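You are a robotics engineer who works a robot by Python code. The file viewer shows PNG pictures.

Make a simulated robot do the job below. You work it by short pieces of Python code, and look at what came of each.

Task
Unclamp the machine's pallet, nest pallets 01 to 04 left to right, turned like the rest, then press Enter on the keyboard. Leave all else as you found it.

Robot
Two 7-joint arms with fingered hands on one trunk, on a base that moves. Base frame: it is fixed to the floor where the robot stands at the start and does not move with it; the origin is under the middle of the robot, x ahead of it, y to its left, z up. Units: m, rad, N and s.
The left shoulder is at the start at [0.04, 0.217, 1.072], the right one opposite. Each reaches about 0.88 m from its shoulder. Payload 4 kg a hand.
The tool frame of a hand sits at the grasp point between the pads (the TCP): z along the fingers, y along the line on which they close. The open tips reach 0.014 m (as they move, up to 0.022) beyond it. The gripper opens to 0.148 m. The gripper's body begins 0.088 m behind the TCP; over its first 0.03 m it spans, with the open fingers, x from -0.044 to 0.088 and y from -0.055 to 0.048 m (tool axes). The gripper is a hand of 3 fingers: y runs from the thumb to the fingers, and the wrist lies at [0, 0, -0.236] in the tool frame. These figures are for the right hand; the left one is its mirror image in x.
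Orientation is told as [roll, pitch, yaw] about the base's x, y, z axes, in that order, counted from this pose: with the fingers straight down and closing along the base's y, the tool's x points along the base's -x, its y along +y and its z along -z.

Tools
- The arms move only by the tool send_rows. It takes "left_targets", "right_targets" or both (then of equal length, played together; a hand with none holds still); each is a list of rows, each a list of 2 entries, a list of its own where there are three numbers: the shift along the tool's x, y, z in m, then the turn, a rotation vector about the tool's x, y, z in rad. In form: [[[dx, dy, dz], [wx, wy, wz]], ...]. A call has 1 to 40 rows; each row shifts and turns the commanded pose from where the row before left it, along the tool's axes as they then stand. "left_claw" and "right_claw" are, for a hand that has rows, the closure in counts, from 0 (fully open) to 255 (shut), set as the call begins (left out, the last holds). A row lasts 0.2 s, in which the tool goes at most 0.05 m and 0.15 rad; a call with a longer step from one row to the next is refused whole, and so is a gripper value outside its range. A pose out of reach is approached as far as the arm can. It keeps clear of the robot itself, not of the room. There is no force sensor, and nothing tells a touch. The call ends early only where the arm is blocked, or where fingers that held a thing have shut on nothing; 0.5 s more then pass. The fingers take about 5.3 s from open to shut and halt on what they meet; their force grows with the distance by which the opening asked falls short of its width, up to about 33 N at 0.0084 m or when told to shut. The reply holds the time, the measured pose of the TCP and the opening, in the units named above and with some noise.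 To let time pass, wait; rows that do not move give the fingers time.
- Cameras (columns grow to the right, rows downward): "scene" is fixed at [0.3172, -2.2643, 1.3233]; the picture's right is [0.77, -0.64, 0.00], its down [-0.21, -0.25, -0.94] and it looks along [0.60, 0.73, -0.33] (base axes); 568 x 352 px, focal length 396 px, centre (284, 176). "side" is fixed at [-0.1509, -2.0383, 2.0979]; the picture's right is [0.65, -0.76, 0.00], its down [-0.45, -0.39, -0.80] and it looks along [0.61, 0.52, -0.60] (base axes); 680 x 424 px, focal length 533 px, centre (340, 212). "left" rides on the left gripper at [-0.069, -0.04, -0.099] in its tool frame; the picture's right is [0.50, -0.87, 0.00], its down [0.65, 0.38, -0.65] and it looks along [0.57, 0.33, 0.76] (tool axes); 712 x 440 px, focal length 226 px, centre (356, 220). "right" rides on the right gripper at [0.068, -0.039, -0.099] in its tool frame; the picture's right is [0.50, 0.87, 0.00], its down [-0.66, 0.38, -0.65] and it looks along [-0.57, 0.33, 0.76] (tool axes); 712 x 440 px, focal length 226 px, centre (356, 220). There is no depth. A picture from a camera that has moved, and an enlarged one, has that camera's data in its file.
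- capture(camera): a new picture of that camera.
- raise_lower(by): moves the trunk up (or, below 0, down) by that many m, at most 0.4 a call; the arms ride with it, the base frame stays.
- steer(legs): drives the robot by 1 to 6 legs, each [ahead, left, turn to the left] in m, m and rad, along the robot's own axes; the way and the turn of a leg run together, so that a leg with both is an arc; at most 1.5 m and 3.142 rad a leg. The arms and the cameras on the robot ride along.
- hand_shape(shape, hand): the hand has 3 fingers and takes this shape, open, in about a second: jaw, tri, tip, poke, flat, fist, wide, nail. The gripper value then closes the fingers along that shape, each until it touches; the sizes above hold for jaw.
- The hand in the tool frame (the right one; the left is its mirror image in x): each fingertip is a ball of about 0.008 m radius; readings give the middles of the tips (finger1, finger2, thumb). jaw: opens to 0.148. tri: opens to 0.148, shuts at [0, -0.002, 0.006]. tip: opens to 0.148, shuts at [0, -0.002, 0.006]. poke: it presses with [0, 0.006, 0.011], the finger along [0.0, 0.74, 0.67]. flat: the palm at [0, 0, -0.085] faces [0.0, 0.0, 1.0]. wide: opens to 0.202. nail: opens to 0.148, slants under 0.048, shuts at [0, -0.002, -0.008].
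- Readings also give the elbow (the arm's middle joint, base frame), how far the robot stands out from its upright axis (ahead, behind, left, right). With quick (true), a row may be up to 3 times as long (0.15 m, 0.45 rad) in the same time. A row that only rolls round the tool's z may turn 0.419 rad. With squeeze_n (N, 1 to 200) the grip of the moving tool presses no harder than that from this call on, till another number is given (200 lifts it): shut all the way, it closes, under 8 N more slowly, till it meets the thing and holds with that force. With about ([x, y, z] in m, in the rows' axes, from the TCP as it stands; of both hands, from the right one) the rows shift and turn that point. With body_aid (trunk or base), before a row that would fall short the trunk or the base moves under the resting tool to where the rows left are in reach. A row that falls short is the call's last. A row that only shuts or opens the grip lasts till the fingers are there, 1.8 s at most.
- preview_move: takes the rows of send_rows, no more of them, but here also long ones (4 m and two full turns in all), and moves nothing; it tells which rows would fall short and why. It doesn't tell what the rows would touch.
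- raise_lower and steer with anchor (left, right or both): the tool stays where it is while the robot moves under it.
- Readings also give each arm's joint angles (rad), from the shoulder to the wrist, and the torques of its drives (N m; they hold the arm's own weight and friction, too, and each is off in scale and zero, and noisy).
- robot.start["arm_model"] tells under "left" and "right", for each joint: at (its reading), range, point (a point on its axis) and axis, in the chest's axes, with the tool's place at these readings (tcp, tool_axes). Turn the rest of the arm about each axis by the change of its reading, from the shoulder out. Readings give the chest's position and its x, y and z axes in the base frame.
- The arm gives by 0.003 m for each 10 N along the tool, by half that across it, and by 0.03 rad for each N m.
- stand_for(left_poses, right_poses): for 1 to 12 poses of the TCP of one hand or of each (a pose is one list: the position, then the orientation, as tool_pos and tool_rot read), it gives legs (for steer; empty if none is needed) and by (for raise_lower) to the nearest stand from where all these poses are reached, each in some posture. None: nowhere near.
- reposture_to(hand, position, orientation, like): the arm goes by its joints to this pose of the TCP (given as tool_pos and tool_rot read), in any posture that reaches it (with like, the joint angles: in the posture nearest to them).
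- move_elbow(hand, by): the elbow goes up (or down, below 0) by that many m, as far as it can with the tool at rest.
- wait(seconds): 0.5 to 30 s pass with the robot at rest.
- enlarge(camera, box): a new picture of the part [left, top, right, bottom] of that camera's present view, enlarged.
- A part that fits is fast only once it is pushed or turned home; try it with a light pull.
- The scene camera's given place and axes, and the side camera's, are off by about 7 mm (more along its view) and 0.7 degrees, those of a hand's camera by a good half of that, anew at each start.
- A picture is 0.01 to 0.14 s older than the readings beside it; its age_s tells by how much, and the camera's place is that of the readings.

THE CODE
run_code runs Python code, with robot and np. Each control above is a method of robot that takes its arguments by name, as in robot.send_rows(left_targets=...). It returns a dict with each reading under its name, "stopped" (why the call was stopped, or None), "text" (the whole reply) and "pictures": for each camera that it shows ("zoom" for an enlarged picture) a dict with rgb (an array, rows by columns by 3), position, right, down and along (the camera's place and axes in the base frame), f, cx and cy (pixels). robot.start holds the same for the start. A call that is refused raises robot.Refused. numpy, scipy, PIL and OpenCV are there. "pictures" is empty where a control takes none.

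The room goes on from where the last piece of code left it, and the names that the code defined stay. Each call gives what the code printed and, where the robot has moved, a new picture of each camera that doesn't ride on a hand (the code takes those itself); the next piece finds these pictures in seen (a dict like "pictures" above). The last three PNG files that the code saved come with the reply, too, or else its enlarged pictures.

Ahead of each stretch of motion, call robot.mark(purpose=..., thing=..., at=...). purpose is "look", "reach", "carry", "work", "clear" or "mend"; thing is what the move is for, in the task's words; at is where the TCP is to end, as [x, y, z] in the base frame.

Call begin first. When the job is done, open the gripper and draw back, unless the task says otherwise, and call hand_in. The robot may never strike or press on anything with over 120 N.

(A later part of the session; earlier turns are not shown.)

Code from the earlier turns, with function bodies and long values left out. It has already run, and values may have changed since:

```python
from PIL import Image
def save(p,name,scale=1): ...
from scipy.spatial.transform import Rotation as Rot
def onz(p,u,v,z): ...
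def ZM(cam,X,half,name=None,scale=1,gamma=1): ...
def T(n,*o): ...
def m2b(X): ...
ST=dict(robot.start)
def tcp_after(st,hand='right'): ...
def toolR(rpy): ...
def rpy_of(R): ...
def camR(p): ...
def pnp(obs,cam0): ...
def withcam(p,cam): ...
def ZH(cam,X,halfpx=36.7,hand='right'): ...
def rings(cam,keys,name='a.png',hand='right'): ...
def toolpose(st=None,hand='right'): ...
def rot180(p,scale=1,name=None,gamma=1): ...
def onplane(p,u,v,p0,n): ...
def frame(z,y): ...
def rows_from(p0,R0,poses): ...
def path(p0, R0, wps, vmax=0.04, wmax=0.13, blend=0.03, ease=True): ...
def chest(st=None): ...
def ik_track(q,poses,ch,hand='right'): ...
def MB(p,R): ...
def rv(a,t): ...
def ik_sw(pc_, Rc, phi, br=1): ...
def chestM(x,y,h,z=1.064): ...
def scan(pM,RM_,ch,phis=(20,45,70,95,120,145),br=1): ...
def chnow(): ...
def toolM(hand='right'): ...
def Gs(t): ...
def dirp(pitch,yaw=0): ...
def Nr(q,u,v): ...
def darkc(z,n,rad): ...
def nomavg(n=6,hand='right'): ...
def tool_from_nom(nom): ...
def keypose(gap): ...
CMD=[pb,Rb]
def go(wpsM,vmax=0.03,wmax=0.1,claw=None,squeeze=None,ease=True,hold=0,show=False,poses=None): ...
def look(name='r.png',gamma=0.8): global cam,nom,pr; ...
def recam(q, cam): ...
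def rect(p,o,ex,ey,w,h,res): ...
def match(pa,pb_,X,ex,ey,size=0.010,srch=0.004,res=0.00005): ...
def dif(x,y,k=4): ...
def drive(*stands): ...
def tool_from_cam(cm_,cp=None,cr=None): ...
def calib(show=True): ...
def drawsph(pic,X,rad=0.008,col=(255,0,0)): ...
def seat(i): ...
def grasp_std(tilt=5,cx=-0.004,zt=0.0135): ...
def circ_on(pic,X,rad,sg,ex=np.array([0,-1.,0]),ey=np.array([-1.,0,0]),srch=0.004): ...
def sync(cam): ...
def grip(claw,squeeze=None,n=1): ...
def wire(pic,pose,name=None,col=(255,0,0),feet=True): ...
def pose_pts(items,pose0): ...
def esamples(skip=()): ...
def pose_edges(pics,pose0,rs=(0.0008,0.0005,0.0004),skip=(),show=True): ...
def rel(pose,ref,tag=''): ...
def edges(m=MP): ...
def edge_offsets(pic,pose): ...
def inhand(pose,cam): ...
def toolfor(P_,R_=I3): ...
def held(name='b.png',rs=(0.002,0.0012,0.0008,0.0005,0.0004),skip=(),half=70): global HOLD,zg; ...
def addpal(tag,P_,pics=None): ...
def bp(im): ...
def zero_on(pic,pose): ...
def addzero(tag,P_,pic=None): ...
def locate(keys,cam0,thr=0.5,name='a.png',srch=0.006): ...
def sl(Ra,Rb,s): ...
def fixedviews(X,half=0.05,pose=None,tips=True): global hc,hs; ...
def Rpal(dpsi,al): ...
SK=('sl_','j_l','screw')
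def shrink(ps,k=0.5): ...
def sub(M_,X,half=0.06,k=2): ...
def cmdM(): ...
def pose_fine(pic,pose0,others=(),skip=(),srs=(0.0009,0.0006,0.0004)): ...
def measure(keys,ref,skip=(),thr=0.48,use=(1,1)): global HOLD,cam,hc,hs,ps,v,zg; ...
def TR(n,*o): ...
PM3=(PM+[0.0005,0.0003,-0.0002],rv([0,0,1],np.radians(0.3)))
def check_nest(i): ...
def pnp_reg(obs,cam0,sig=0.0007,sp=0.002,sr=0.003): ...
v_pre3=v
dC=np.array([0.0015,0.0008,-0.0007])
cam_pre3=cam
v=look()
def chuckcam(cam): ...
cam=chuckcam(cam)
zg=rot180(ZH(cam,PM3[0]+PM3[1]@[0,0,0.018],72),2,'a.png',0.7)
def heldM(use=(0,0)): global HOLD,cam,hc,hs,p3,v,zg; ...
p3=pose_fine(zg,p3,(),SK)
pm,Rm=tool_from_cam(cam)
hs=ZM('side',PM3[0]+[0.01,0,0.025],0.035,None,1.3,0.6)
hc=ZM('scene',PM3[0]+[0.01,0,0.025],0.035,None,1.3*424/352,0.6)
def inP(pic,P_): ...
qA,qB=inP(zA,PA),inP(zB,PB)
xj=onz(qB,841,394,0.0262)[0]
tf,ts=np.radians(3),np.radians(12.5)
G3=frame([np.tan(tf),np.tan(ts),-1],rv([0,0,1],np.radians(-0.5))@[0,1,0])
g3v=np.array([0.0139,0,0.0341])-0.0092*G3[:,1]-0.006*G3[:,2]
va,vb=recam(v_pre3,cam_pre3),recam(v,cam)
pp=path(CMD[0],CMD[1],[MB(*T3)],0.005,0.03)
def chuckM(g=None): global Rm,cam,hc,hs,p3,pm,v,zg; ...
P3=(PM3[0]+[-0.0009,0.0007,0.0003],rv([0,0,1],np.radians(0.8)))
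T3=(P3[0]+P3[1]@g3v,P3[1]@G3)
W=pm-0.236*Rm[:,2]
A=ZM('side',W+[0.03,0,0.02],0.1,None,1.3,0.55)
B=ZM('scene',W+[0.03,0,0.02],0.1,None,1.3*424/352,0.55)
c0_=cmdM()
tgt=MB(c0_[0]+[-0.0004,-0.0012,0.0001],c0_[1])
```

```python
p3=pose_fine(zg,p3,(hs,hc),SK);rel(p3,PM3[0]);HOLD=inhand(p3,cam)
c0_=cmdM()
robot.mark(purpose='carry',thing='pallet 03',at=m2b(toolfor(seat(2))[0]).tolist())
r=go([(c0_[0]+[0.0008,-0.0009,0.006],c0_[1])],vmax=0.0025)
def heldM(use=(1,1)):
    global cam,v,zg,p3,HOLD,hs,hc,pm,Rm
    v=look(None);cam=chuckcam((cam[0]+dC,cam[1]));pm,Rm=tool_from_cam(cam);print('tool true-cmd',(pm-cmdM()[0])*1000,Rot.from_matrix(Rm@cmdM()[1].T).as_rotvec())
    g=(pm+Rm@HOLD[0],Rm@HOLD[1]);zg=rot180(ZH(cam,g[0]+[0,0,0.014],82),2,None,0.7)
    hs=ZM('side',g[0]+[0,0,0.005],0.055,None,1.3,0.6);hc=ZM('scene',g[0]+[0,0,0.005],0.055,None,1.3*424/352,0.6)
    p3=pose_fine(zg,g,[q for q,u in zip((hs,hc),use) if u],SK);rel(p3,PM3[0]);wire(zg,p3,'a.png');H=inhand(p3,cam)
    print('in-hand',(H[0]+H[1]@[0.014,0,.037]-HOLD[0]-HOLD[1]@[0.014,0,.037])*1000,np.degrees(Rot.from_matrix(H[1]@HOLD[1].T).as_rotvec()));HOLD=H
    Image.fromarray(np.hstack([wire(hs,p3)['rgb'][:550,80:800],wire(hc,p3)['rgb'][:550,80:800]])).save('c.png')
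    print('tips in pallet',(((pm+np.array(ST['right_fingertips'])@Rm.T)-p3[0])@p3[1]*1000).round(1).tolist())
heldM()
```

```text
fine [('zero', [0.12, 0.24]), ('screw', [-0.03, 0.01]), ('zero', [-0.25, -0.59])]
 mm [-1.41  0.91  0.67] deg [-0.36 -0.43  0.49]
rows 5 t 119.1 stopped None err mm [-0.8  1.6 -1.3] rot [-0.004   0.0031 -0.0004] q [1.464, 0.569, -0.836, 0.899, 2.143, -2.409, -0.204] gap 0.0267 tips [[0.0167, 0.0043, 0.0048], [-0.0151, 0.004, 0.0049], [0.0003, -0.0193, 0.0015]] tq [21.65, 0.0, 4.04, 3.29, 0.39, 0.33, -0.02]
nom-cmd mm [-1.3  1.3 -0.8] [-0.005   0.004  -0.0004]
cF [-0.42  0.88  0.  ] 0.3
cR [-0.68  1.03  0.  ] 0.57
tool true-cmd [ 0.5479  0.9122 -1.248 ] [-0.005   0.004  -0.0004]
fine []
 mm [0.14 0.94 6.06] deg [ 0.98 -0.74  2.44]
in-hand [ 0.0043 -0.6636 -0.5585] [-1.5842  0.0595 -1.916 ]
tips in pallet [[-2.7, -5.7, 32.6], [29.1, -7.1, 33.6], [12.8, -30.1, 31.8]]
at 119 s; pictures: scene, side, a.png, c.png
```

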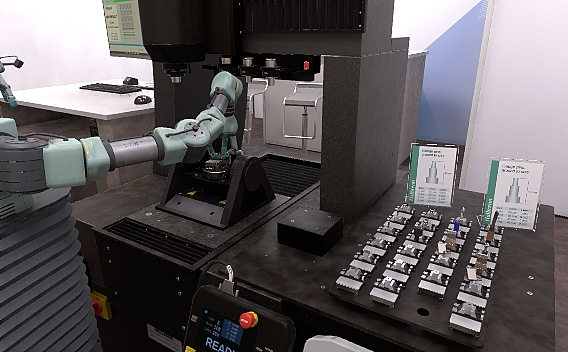

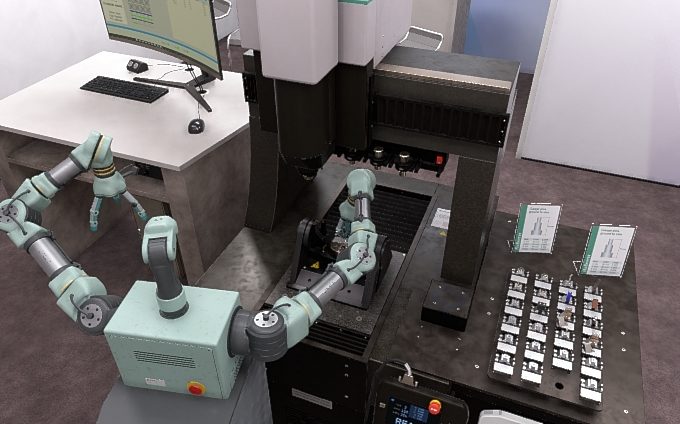

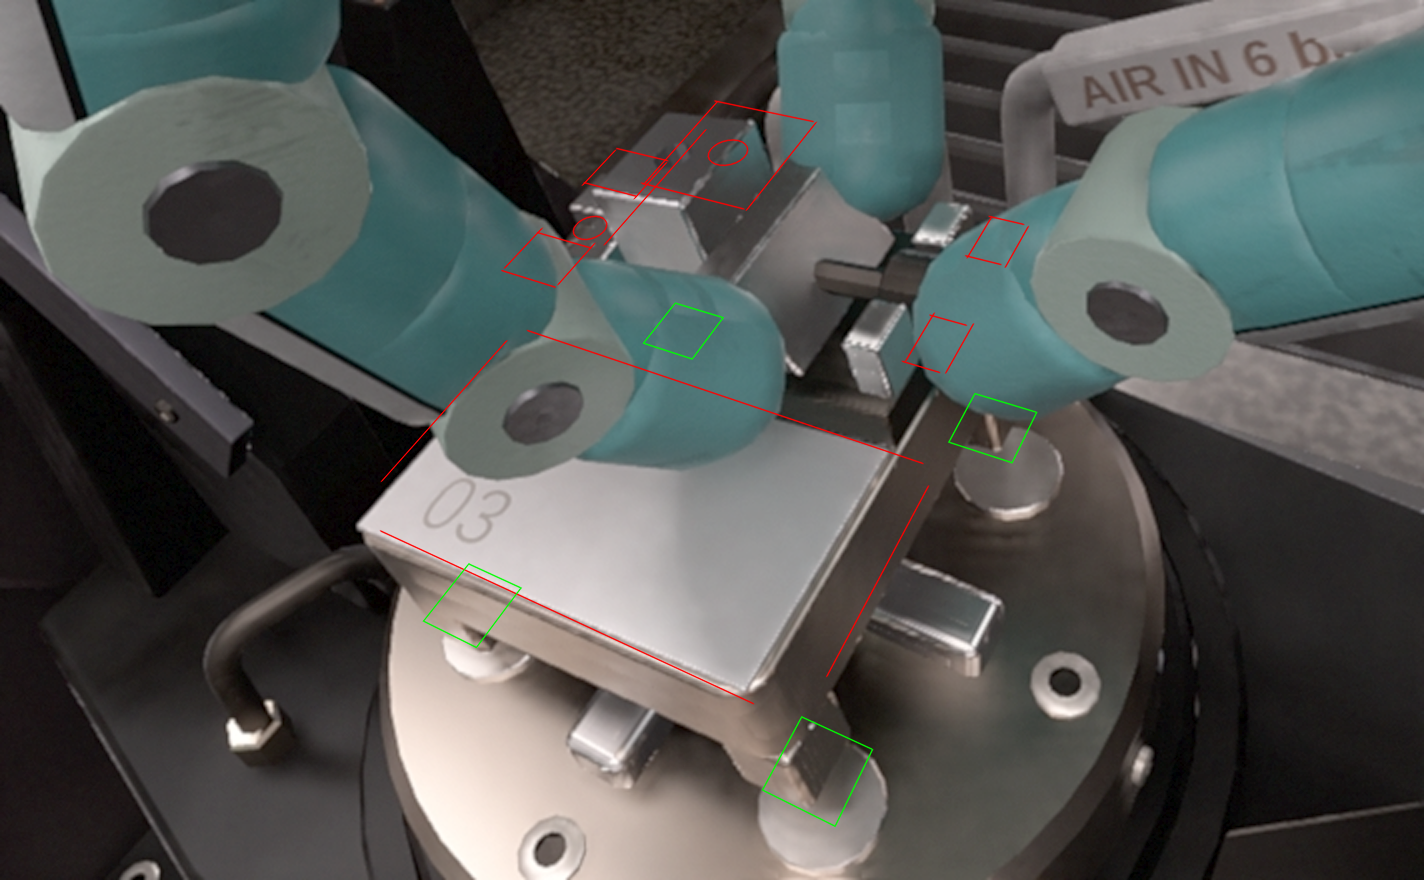

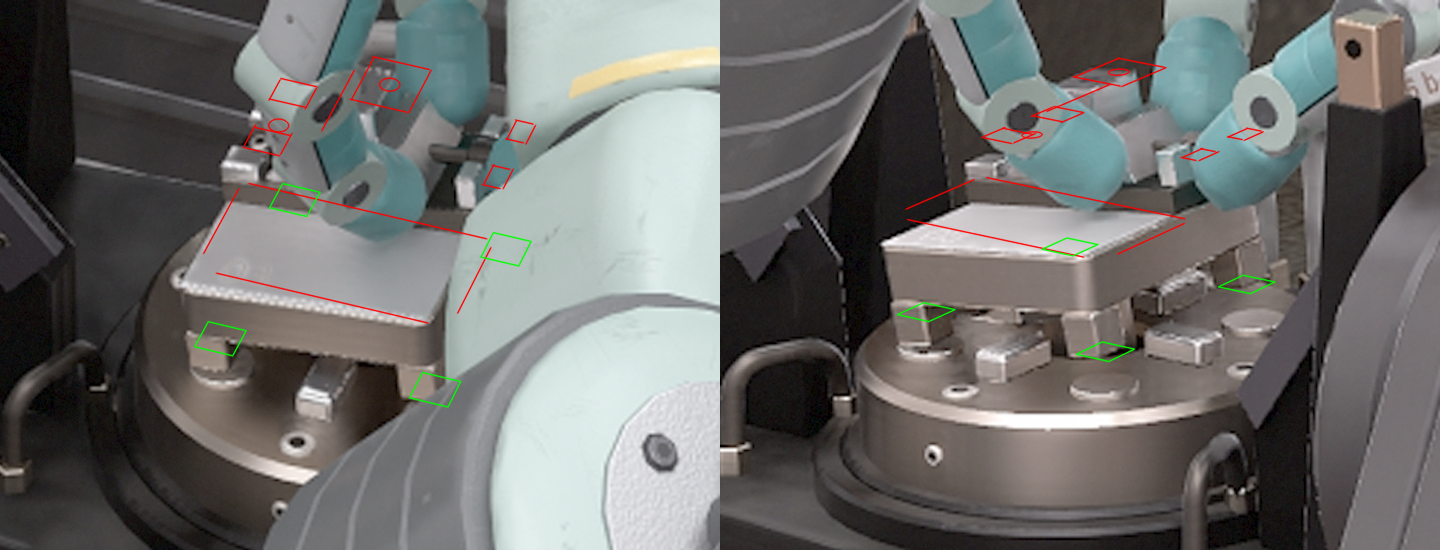

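```python
pt=pose_pts([(zg,{'hole':(673,157),'bFL':(593,192),'bFR':(685,203),'bBR':(755,120),'bBL':(667,113),'jR':(889,447),'cL':(357,525),'cR':(752,692),'zero':(449,503)})],PM3)
rel(pt,PM3[0]);print('tips in pallet',(((pm+np.array(ST['right_fingertips'])@Rm.T)-pt[0])@pt[1]*1000).round(1).tolist())
print('left jaw top',onplane(qB,675,238,np.array([xj,0,0]),np.array([1.,0,0]))*1000,onplane(qB,642,228,np.array([xj,0,0]),np.array([1.,0,0]))*1000)
c0_=cmdM()
robot.mark(purpose='mend',thing='grip on pallet 03',at=m2b(c0_[0]+[0,0,-0.005]).tolist())
r=go([(c0_[0]+[0,-0.001,-0.0045],c0_[1])],vmax=0.0025)
r=grip(175,20)
chuckM((PM3[0]+[-0.0005,0.001,0],rv([0,0,1],np.radians(0.9))))
```

```text
pts res [ 1. -0. -1.  0. -1.  5.  1.  1. -1. -3.  5.  0. -2.  0. -1. -3.  3.  0.]
 mm [0.79 3.34 3.91] deg [-5.25 -1.99  2.24]
tips in pallet [[-2.7, -11.8, 33.8], [29.0, -13.2, 34.0], [12.8, -35.9, 30.1]]
left jaw top [ 3.536   4.5046 37.569 ] [ 3.536   9.307  37.0137]
rows 4 t 120.5 stopped None err mm [-0.1 -1.5  0.2] rot [-0.0021  0.0062 -0.0013] q [1.457, 0.572, -0.833, 0.899, 2.136, -2.403, -0.213] gap 0.0262 tips [[0.0163, 0.0039, 0.0043], [-0.0156, 0.0049, 0.0056], [0.0008, -0.0182, 0.0027]] tq [18.9, -1.56, 3.74, 3.33, 0.61, 0.54, -0.04]
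rows 1 t 121.9 stopped None err mm [-1.1 -0.7 -1. ] rot [-0.004   0.0011 -0.0014] q [1.45, 0.574, -0.831, 0.909, 2.135, -2.398, -0.211] gap 0.0482 tips [[0.026, 0.0151, 0.0052], [-0.027, 0.0151, 0.0058], [0.0002, -0.0309, 0.0053]] tq [19.63, 1.6, 3.36, 2.78, 0.17, 0.15, 0.02]
nom-cmd mm [-2.7  0.8 -1.2] [-0.0028  0.0027 -0.0007]
cF [-1.63  0.49  0.  ] 0.3
cR [-1.9   0.81  0.  ] 0.59
tool true-cmd [ 0.2923  0.8101 -1.6437] [-0.0028  0.0027 -0.0007]
fine [('screw', [-0.01, -0.01])]
 mm [-0.11  1.5   0.33] deg [-0.33 -0.16  1.22]
tips in pallet [[-12.1, 2.6, 34.8], [40.8, 1.9, 36.6], [13.3, -42.7, 25.8]]
at 122 s; pictures: scene, side, r.png, a.png, c.png
```

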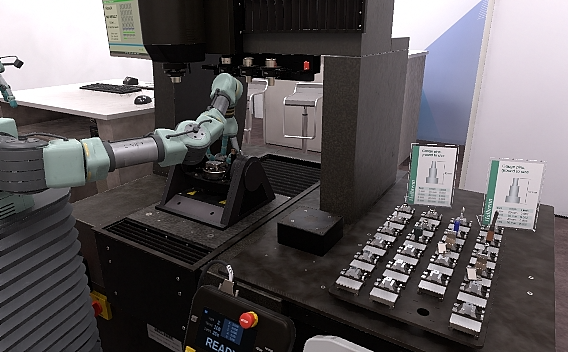

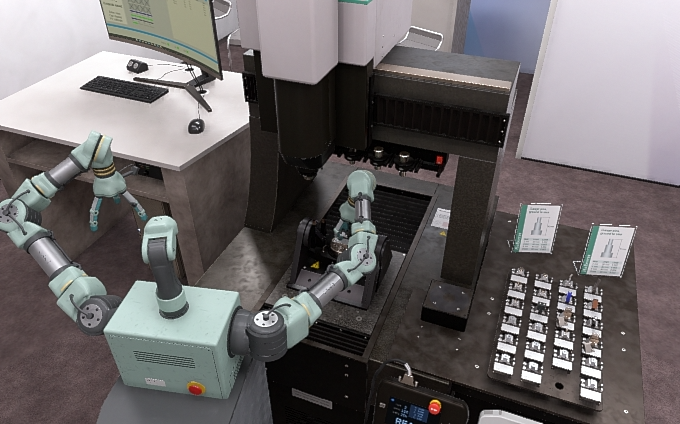

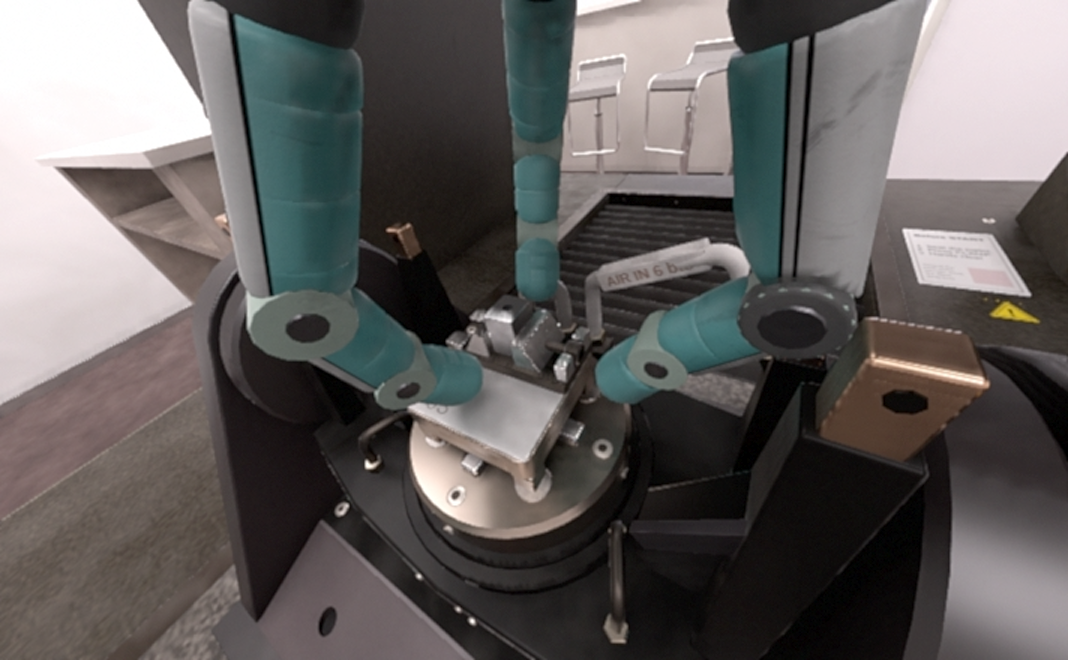

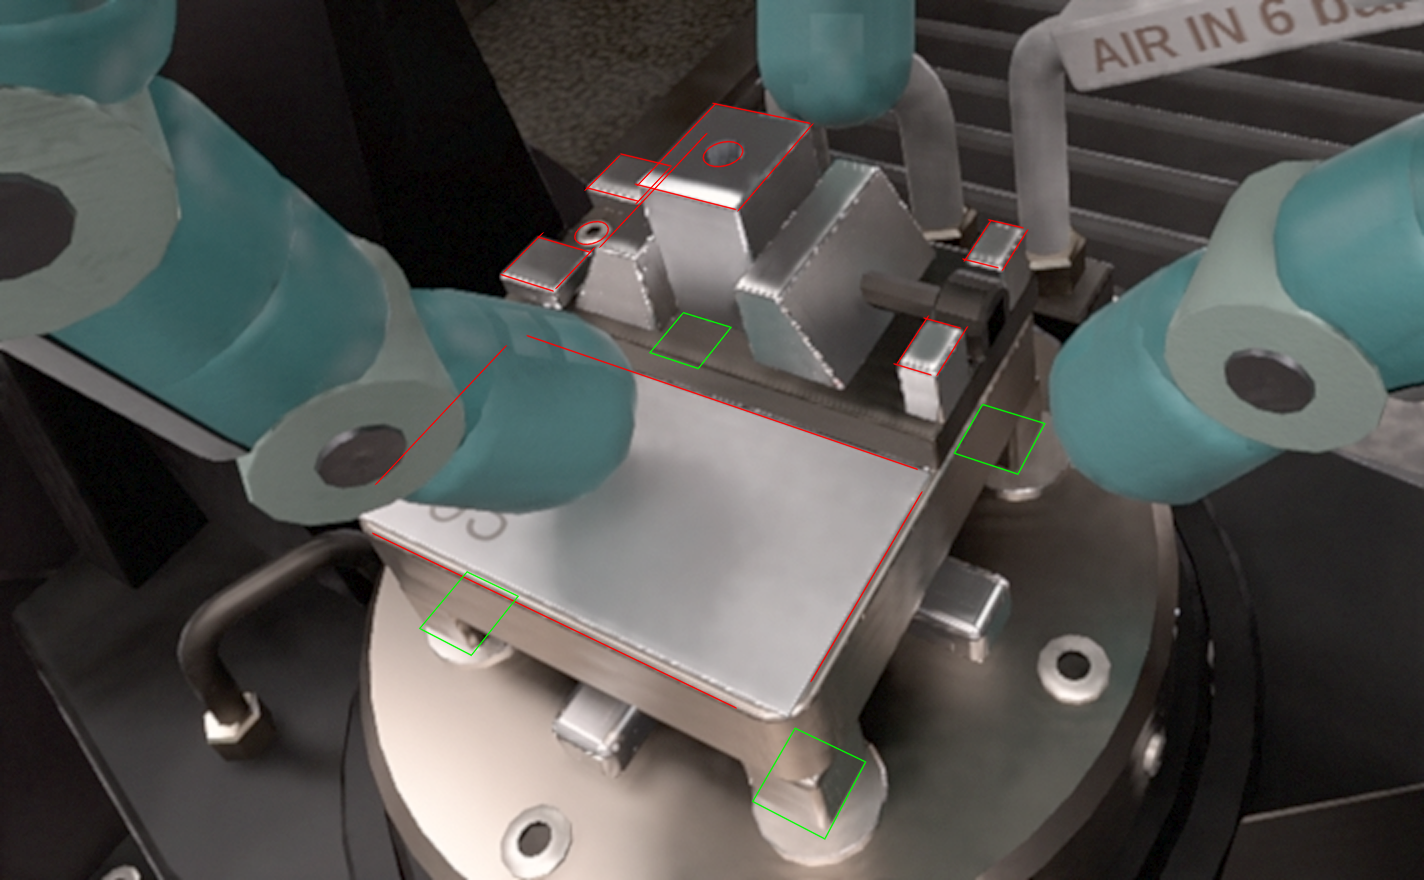

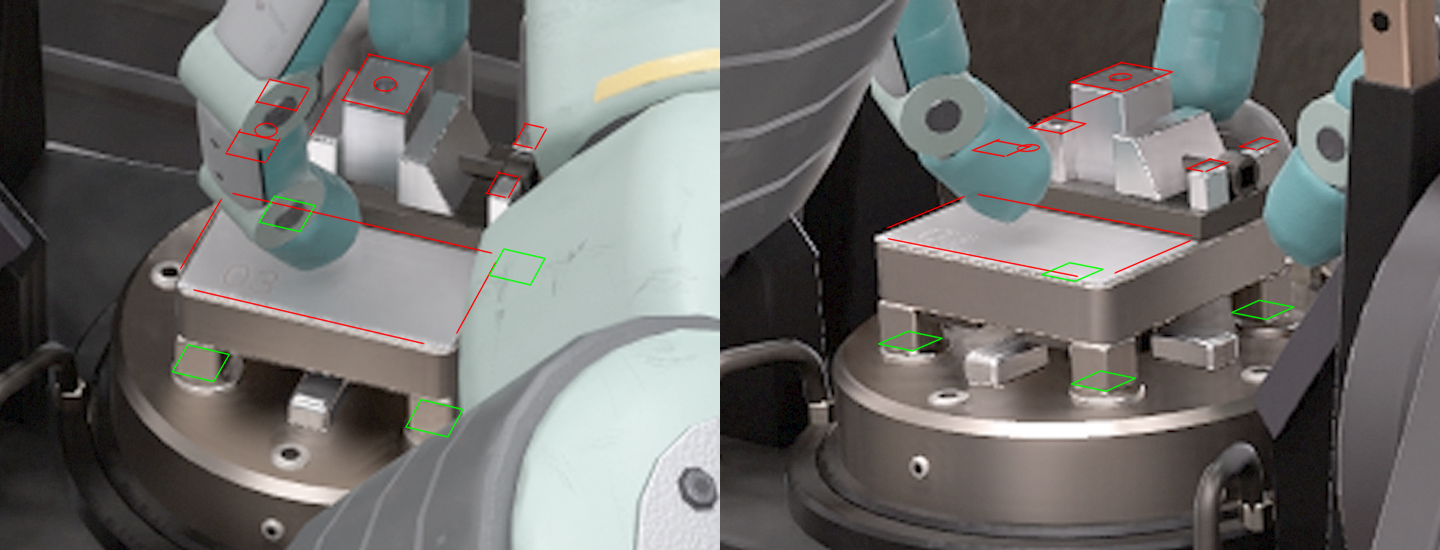

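```python
qC=inP(zg,p3)
b_=onz(qC,661,331,0.0262);print('left jaw bottom',b_*1000,onz(qC,578,305,0.0262)*1000,'top',onplane(qC,637,255,b_,np.array([1.,0,0]))*1000,onplane(qC,594,245,b_,np.array([1.,0,0]))*1000)
b_=onz(qC,839,388,0.0262);print('right jaw bottom',b_*1000,'top',onplane(qC,737,287,b_,np.array([1.,0,0]))*1000)
hs=ZM('side',PM3[0]+[0.01,0,0.028],0.036,None,2,0.6);hc=ZM('scene',PM3[0]+[0.01,0,0.028],0.036,None,2.4,0.6)
r_=0.0306;tn=np.array([[r_*.866,r_*.5,.0058],[-r_*.866,r_*.5,.0058],[0,-r_,.0058]])
outs=[]
for q,nm in ((hs,'b.png'),(hc,'c.png'),(zg,'a.png')):
    w_=wire(q,p3,feet=False)
    for t_ in tn: drawsph(w_,pm+Rm@t_,0.008,(255,255,0))
    save(w_,nm)
```

```text
left jaw bottom [ 3.5942  5.7935 26.2   ] [ 3.539  17.1948 26.2   ] top [ 3.5942  5.3433 37.2233] [ 3.5942 11.027  36.872 ]
right jaw bottom [  3.5588 -15.9644  26.2   ] top [ 3.5588 -6.6341 36.7713]
at 122 s; pictures: b.png, c.png, a.png
```

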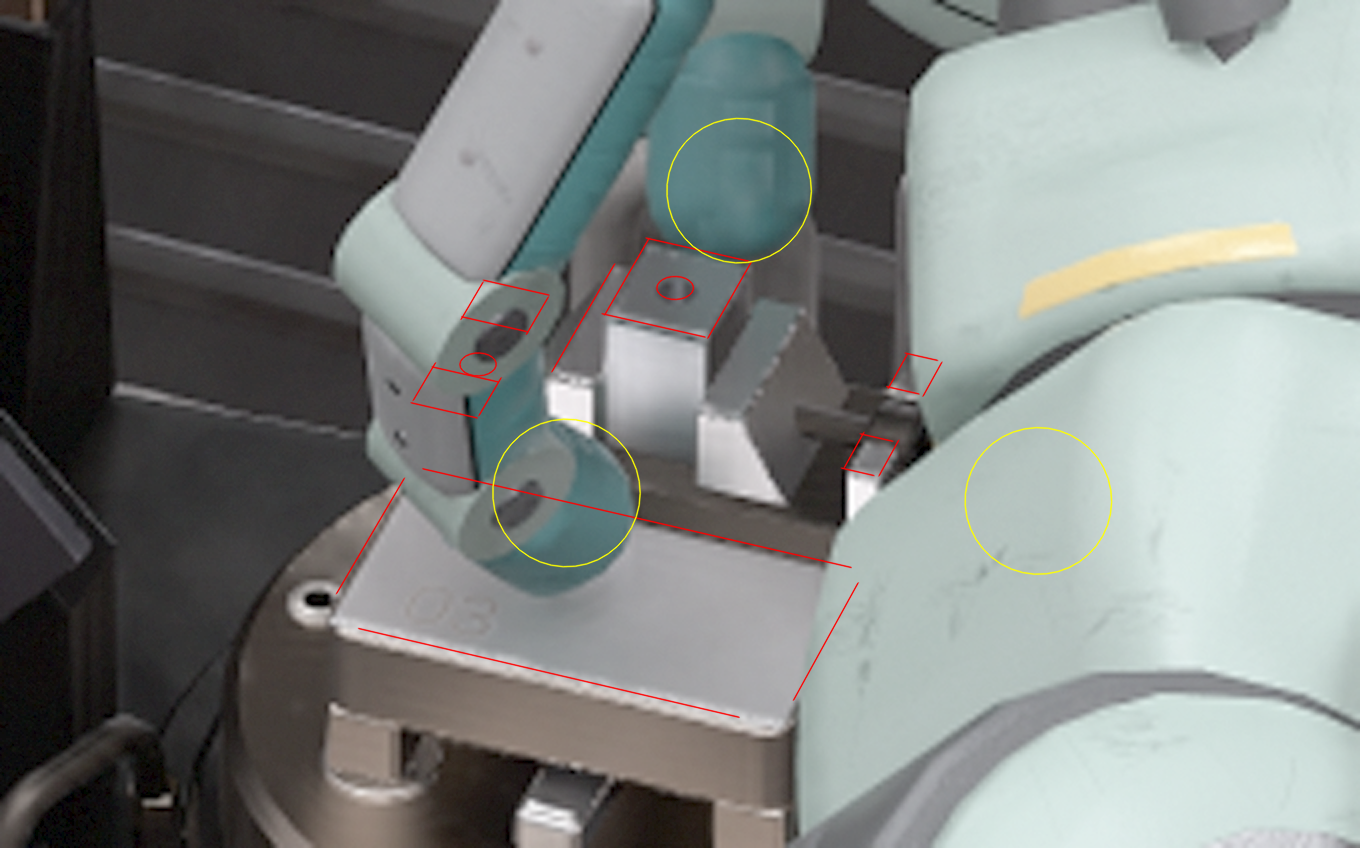

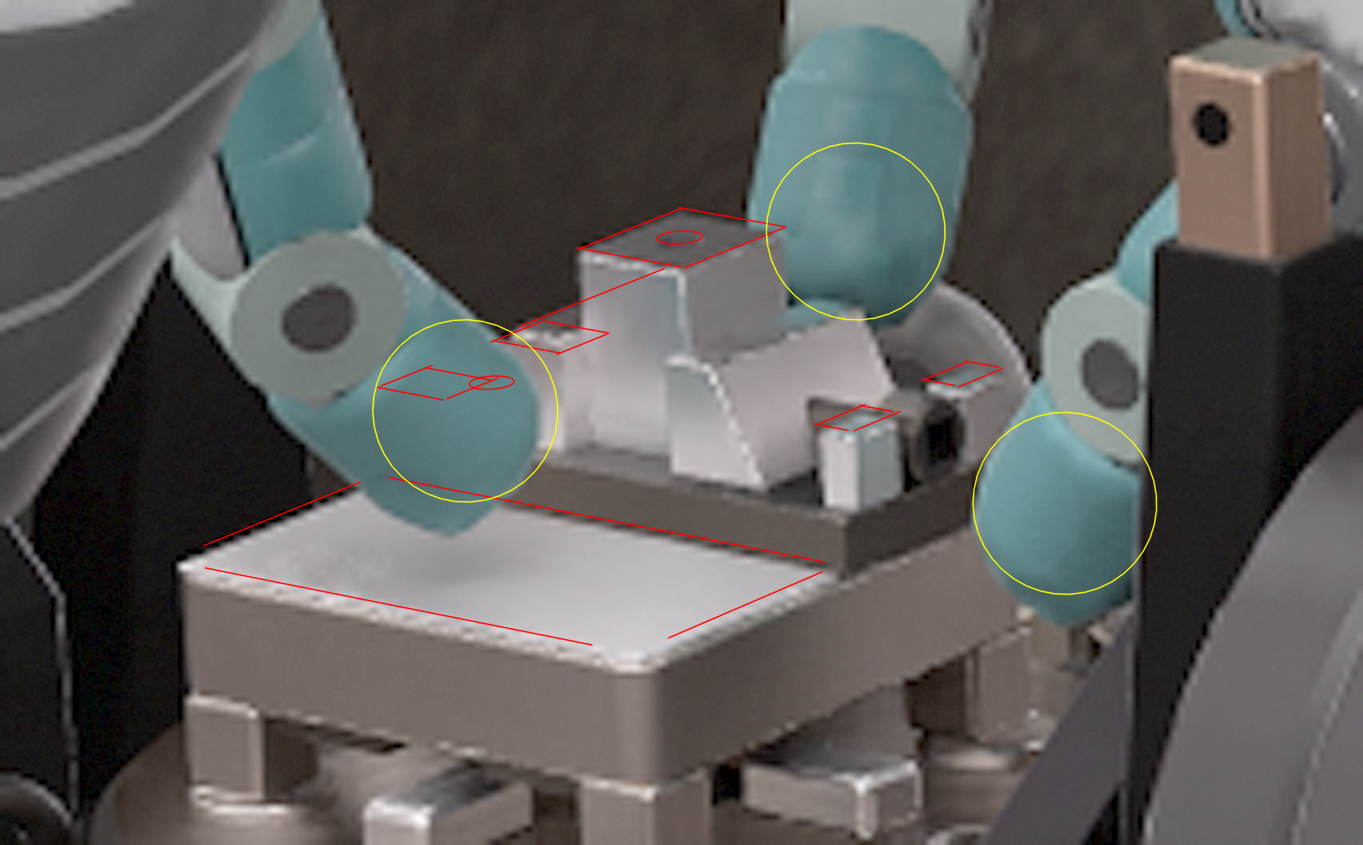

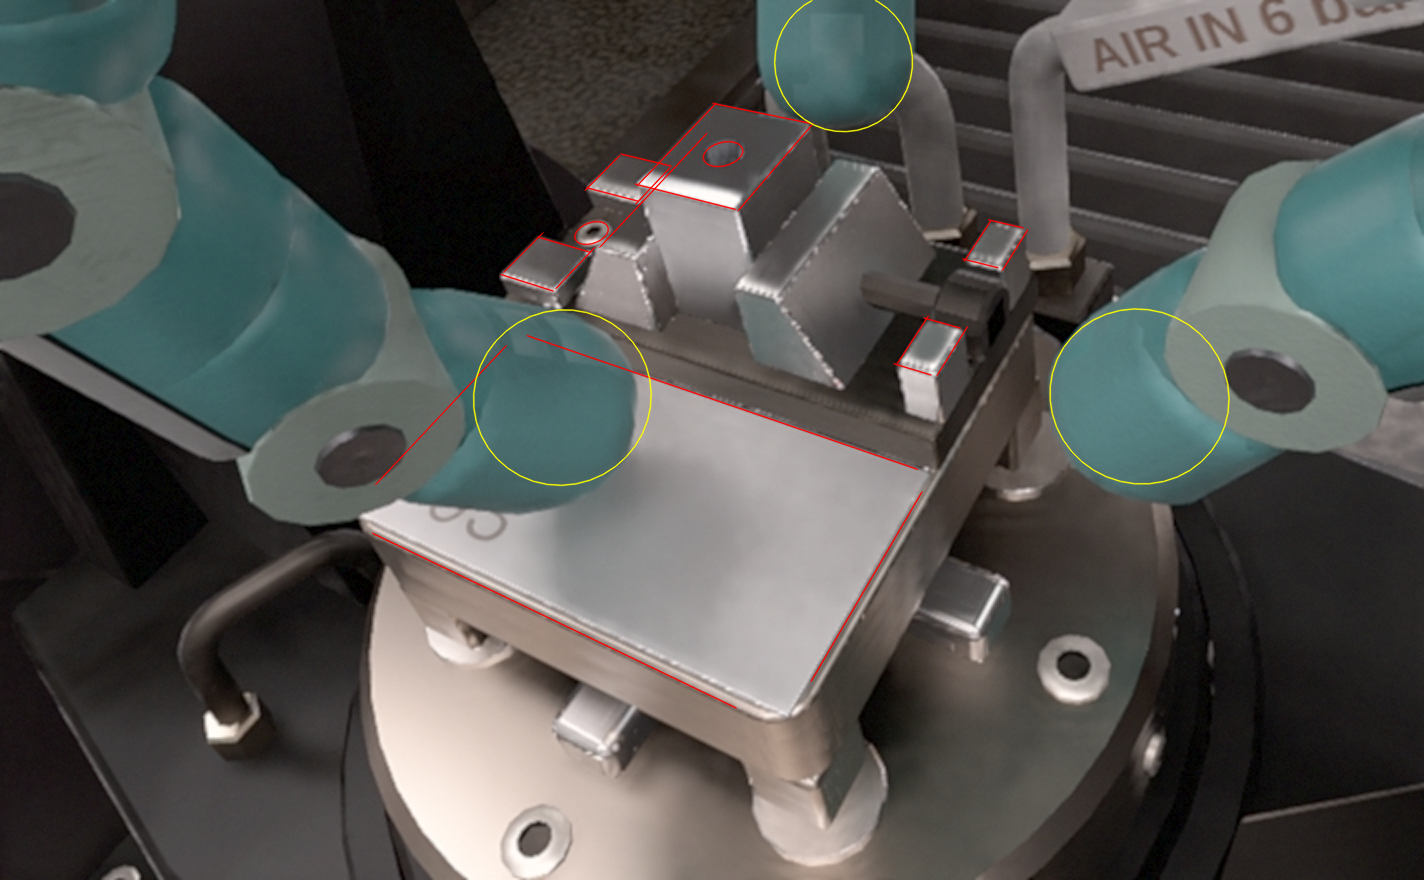

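```python
tf,ts=np.radians(2.6),np.radians(13.3)
G3=frame([np.tan(tf),np.tan(ts),-1],rv([0,0,1],np.radians(-0.5))@[0,1,0])
g3v=np.array([0.0142,0,0.0357])-0.0069*G3[:,1]-0.006*G3[:,2]
p3=pose_fine(zg,p3,(hs,hc),SK);rel(p3,PM3[0])
P3=shrink(p3,0.0);rel(P3,PM3[0])
sync((cam[0]+[0,0,0.0003],cam[1]))
T3=(P3[0]+P3[1]@g3v,P3[1]@G3);print((T3[0]-cmdM()[0])*1000)
r=go([T3],vmax=0.003,wmax=0.03)
chuckM(P3)
H=inhand(shrink(p3,0.3),cam);print('TCP in pallet - plan',(-H[1].T@H[0]-g3v)*1000,np.degrees(Rot.from_matrix(H[1].T@G3.T).as_rotvec()))
```

```text
fine [('screw', [-0.0, -0.01]), ('zero', [0.01, -0.01])]
 mm [ 0.48  1.6  -0.03] deg [-0.41 -1.16  1.26]
 mm [-0.01  1.77 -0.17] deg [-0.   -0.    1.26]
[0.5636 5.6628 1.259 ]
rows 4 t 123.2 stopped None err mm [-1.  -1.2  0.2] rot [-0.001   0.     -0.0002] q [1.456, 0.564, -0.826, 0.89, 2.14, -2.396, -0.223] gap 0.0482 tips [[0.026, 0.0151, 0.0052], [-0.027, 0.0151, 0.0058], [0.0002, -0.0309, 0.0053]] tq [20.01, 0.55, 4.02, 2.99, 0.11, 0.13, 0.02]
nom-cmd mm [-2.  -1.5  2. ] [-0.0009 -0.0003 -0.0016]
cF [-0.31  0.33  0.  ] 0.3
cR [-0.1   0.07  0.  ] 0.59
tool true-cmd [-0.4959 -1.0852  1.605 ] [-0.0009 -0.0003 -0.0016]
fine [('zero', [0.01, -0.0]), ('screw', [-0.02, -0.02])]
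 mm [-0.84  1.13  1.75] deg [-0.33  0.45  1.17]
tips in pallet [[-11.8, 7.4, 36.9], [41.2, 7.1, 39.0], [14.2, -37.5, 27.3]]
TCP in pallet - plan [ 0.1142 -0.5864 -0.3052] [ 0.0457 -0.1488  0.    ]
at 123 s; pictures: scene, side, r.png, a.png, c.png
```

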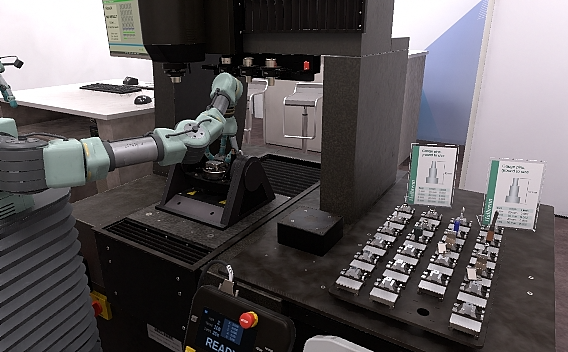

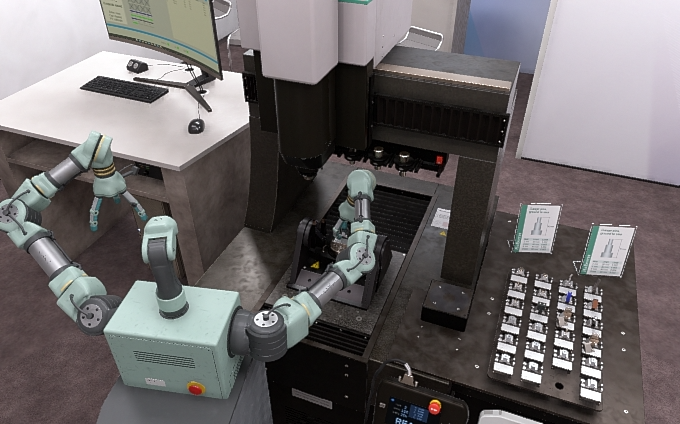

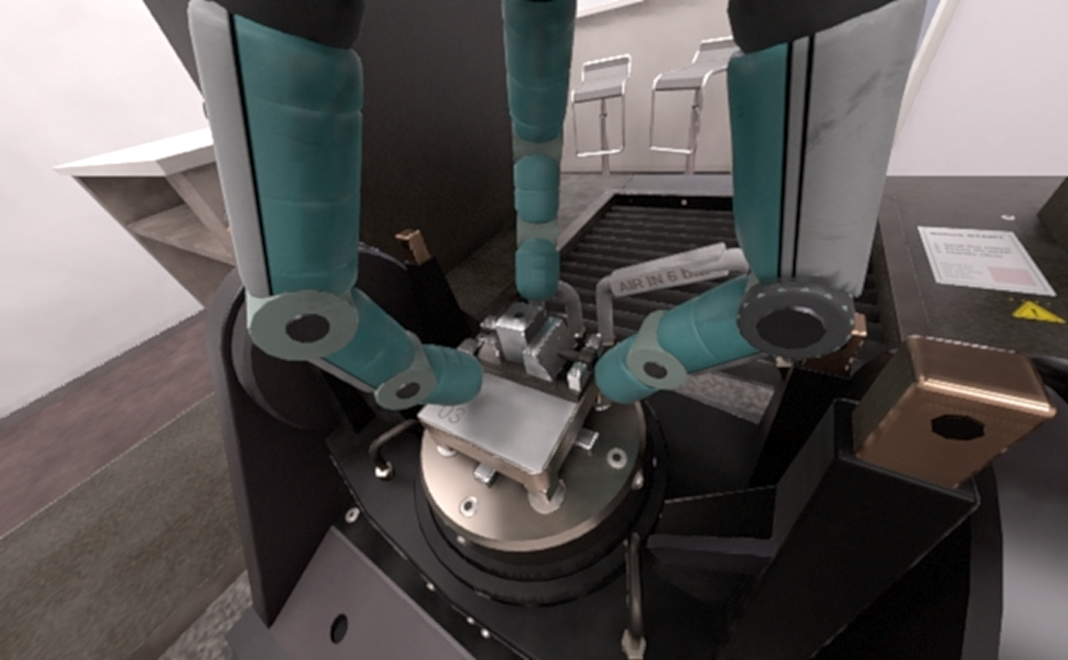

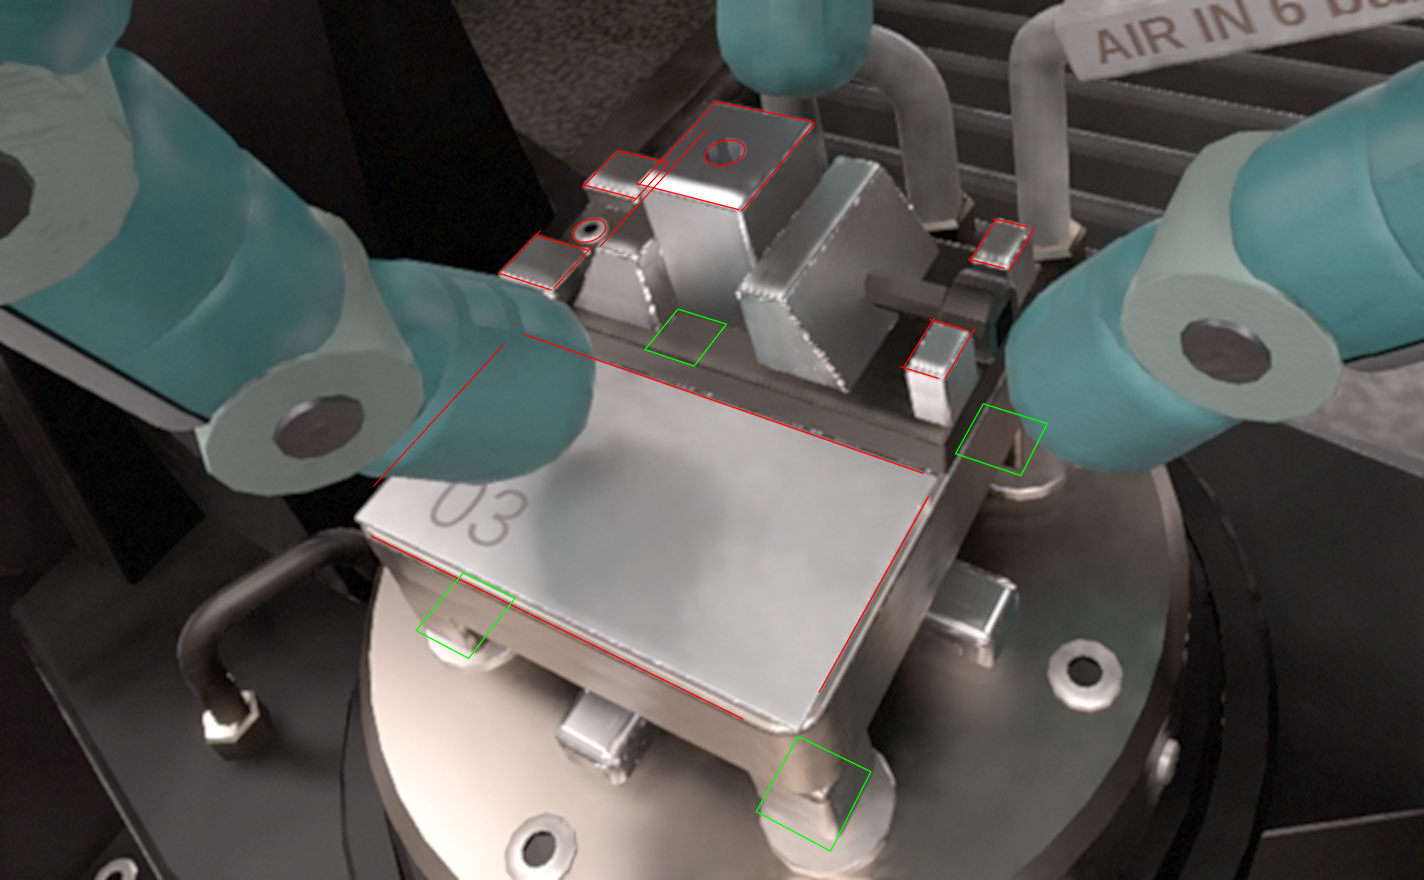

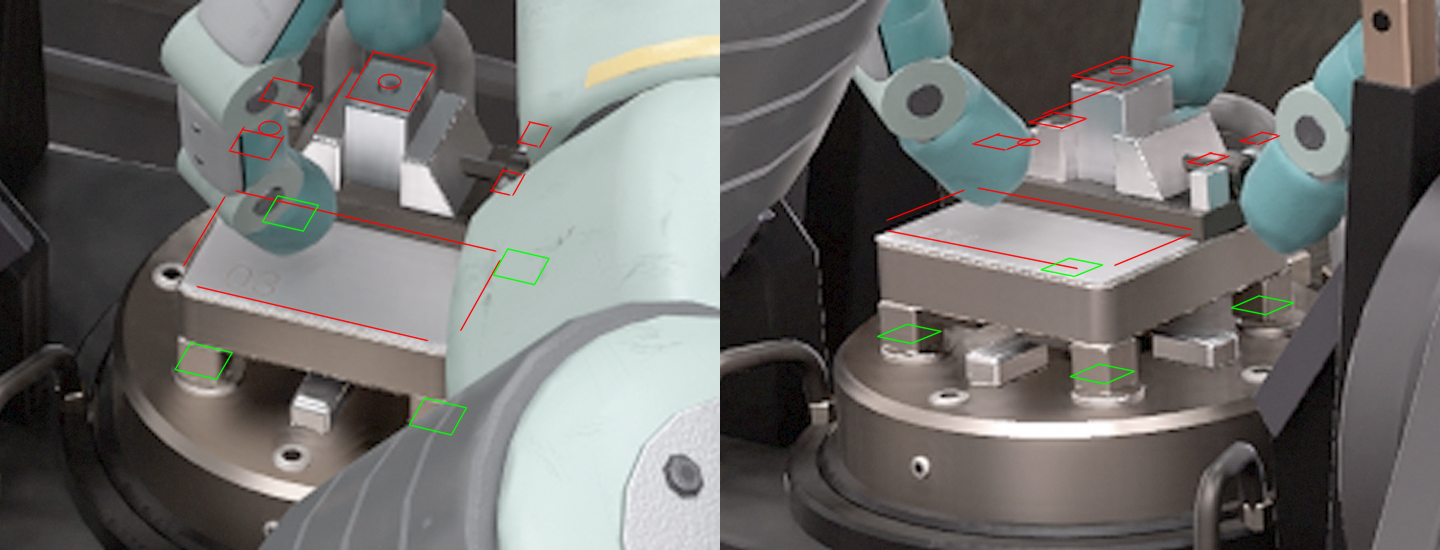

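```python
c0_=cmdM()
tgt=MB(c0_[0]+[0,0.0006,0.0002],c0_[1])
r=go(None,claw=255,squeeze=20,poses=[tuple(tgt)]*9)
chuckM((p3[0]+[0.0003,0.0005,-0.0008],p3[1]))
```

```text
rows 9 t 126.5 stopped None err mm [-0.1 -2.4 -0.4] rot [-0.005  -0.001  -0.0014] q [1.457, 0.564, -0.829, 0.892, 2.138, -2.398, -0.218] gap 0.0334 tips [[0.0131, 0.0058, 0.0026], [-0.0124, 0.0063, 0.0039], [-0.0002, -0.0258, 0.0041]] tq [20.14, -0.91, 3.92, 3.76, 0.98, 0.79, -0.03]
nom-cmd mm [-2.6 -1.5  1. ] [-0.0042 -0.001  -0.0021]
cF [-1.28  1.3   0.  ] 0.29
cR [-1.37  1.31  0.  ] 0.57
tool true-cmd [-0.035  -2.2128  0.5476] [-0.0042 -0.001  -0.0021]
fine [('zero', [-0.0, 0.0])]
 mm [-0.07  1.98  0.85] deg [ 0.78 -0.52  1.59]
tips in pallet [[1.3, -3.0, 37.9], [26.8, -2.7, 37.6], [14.4, -33.8, 30.2]]
at 127 s; pictures: scene, side, r.png, a.png, c.png
```

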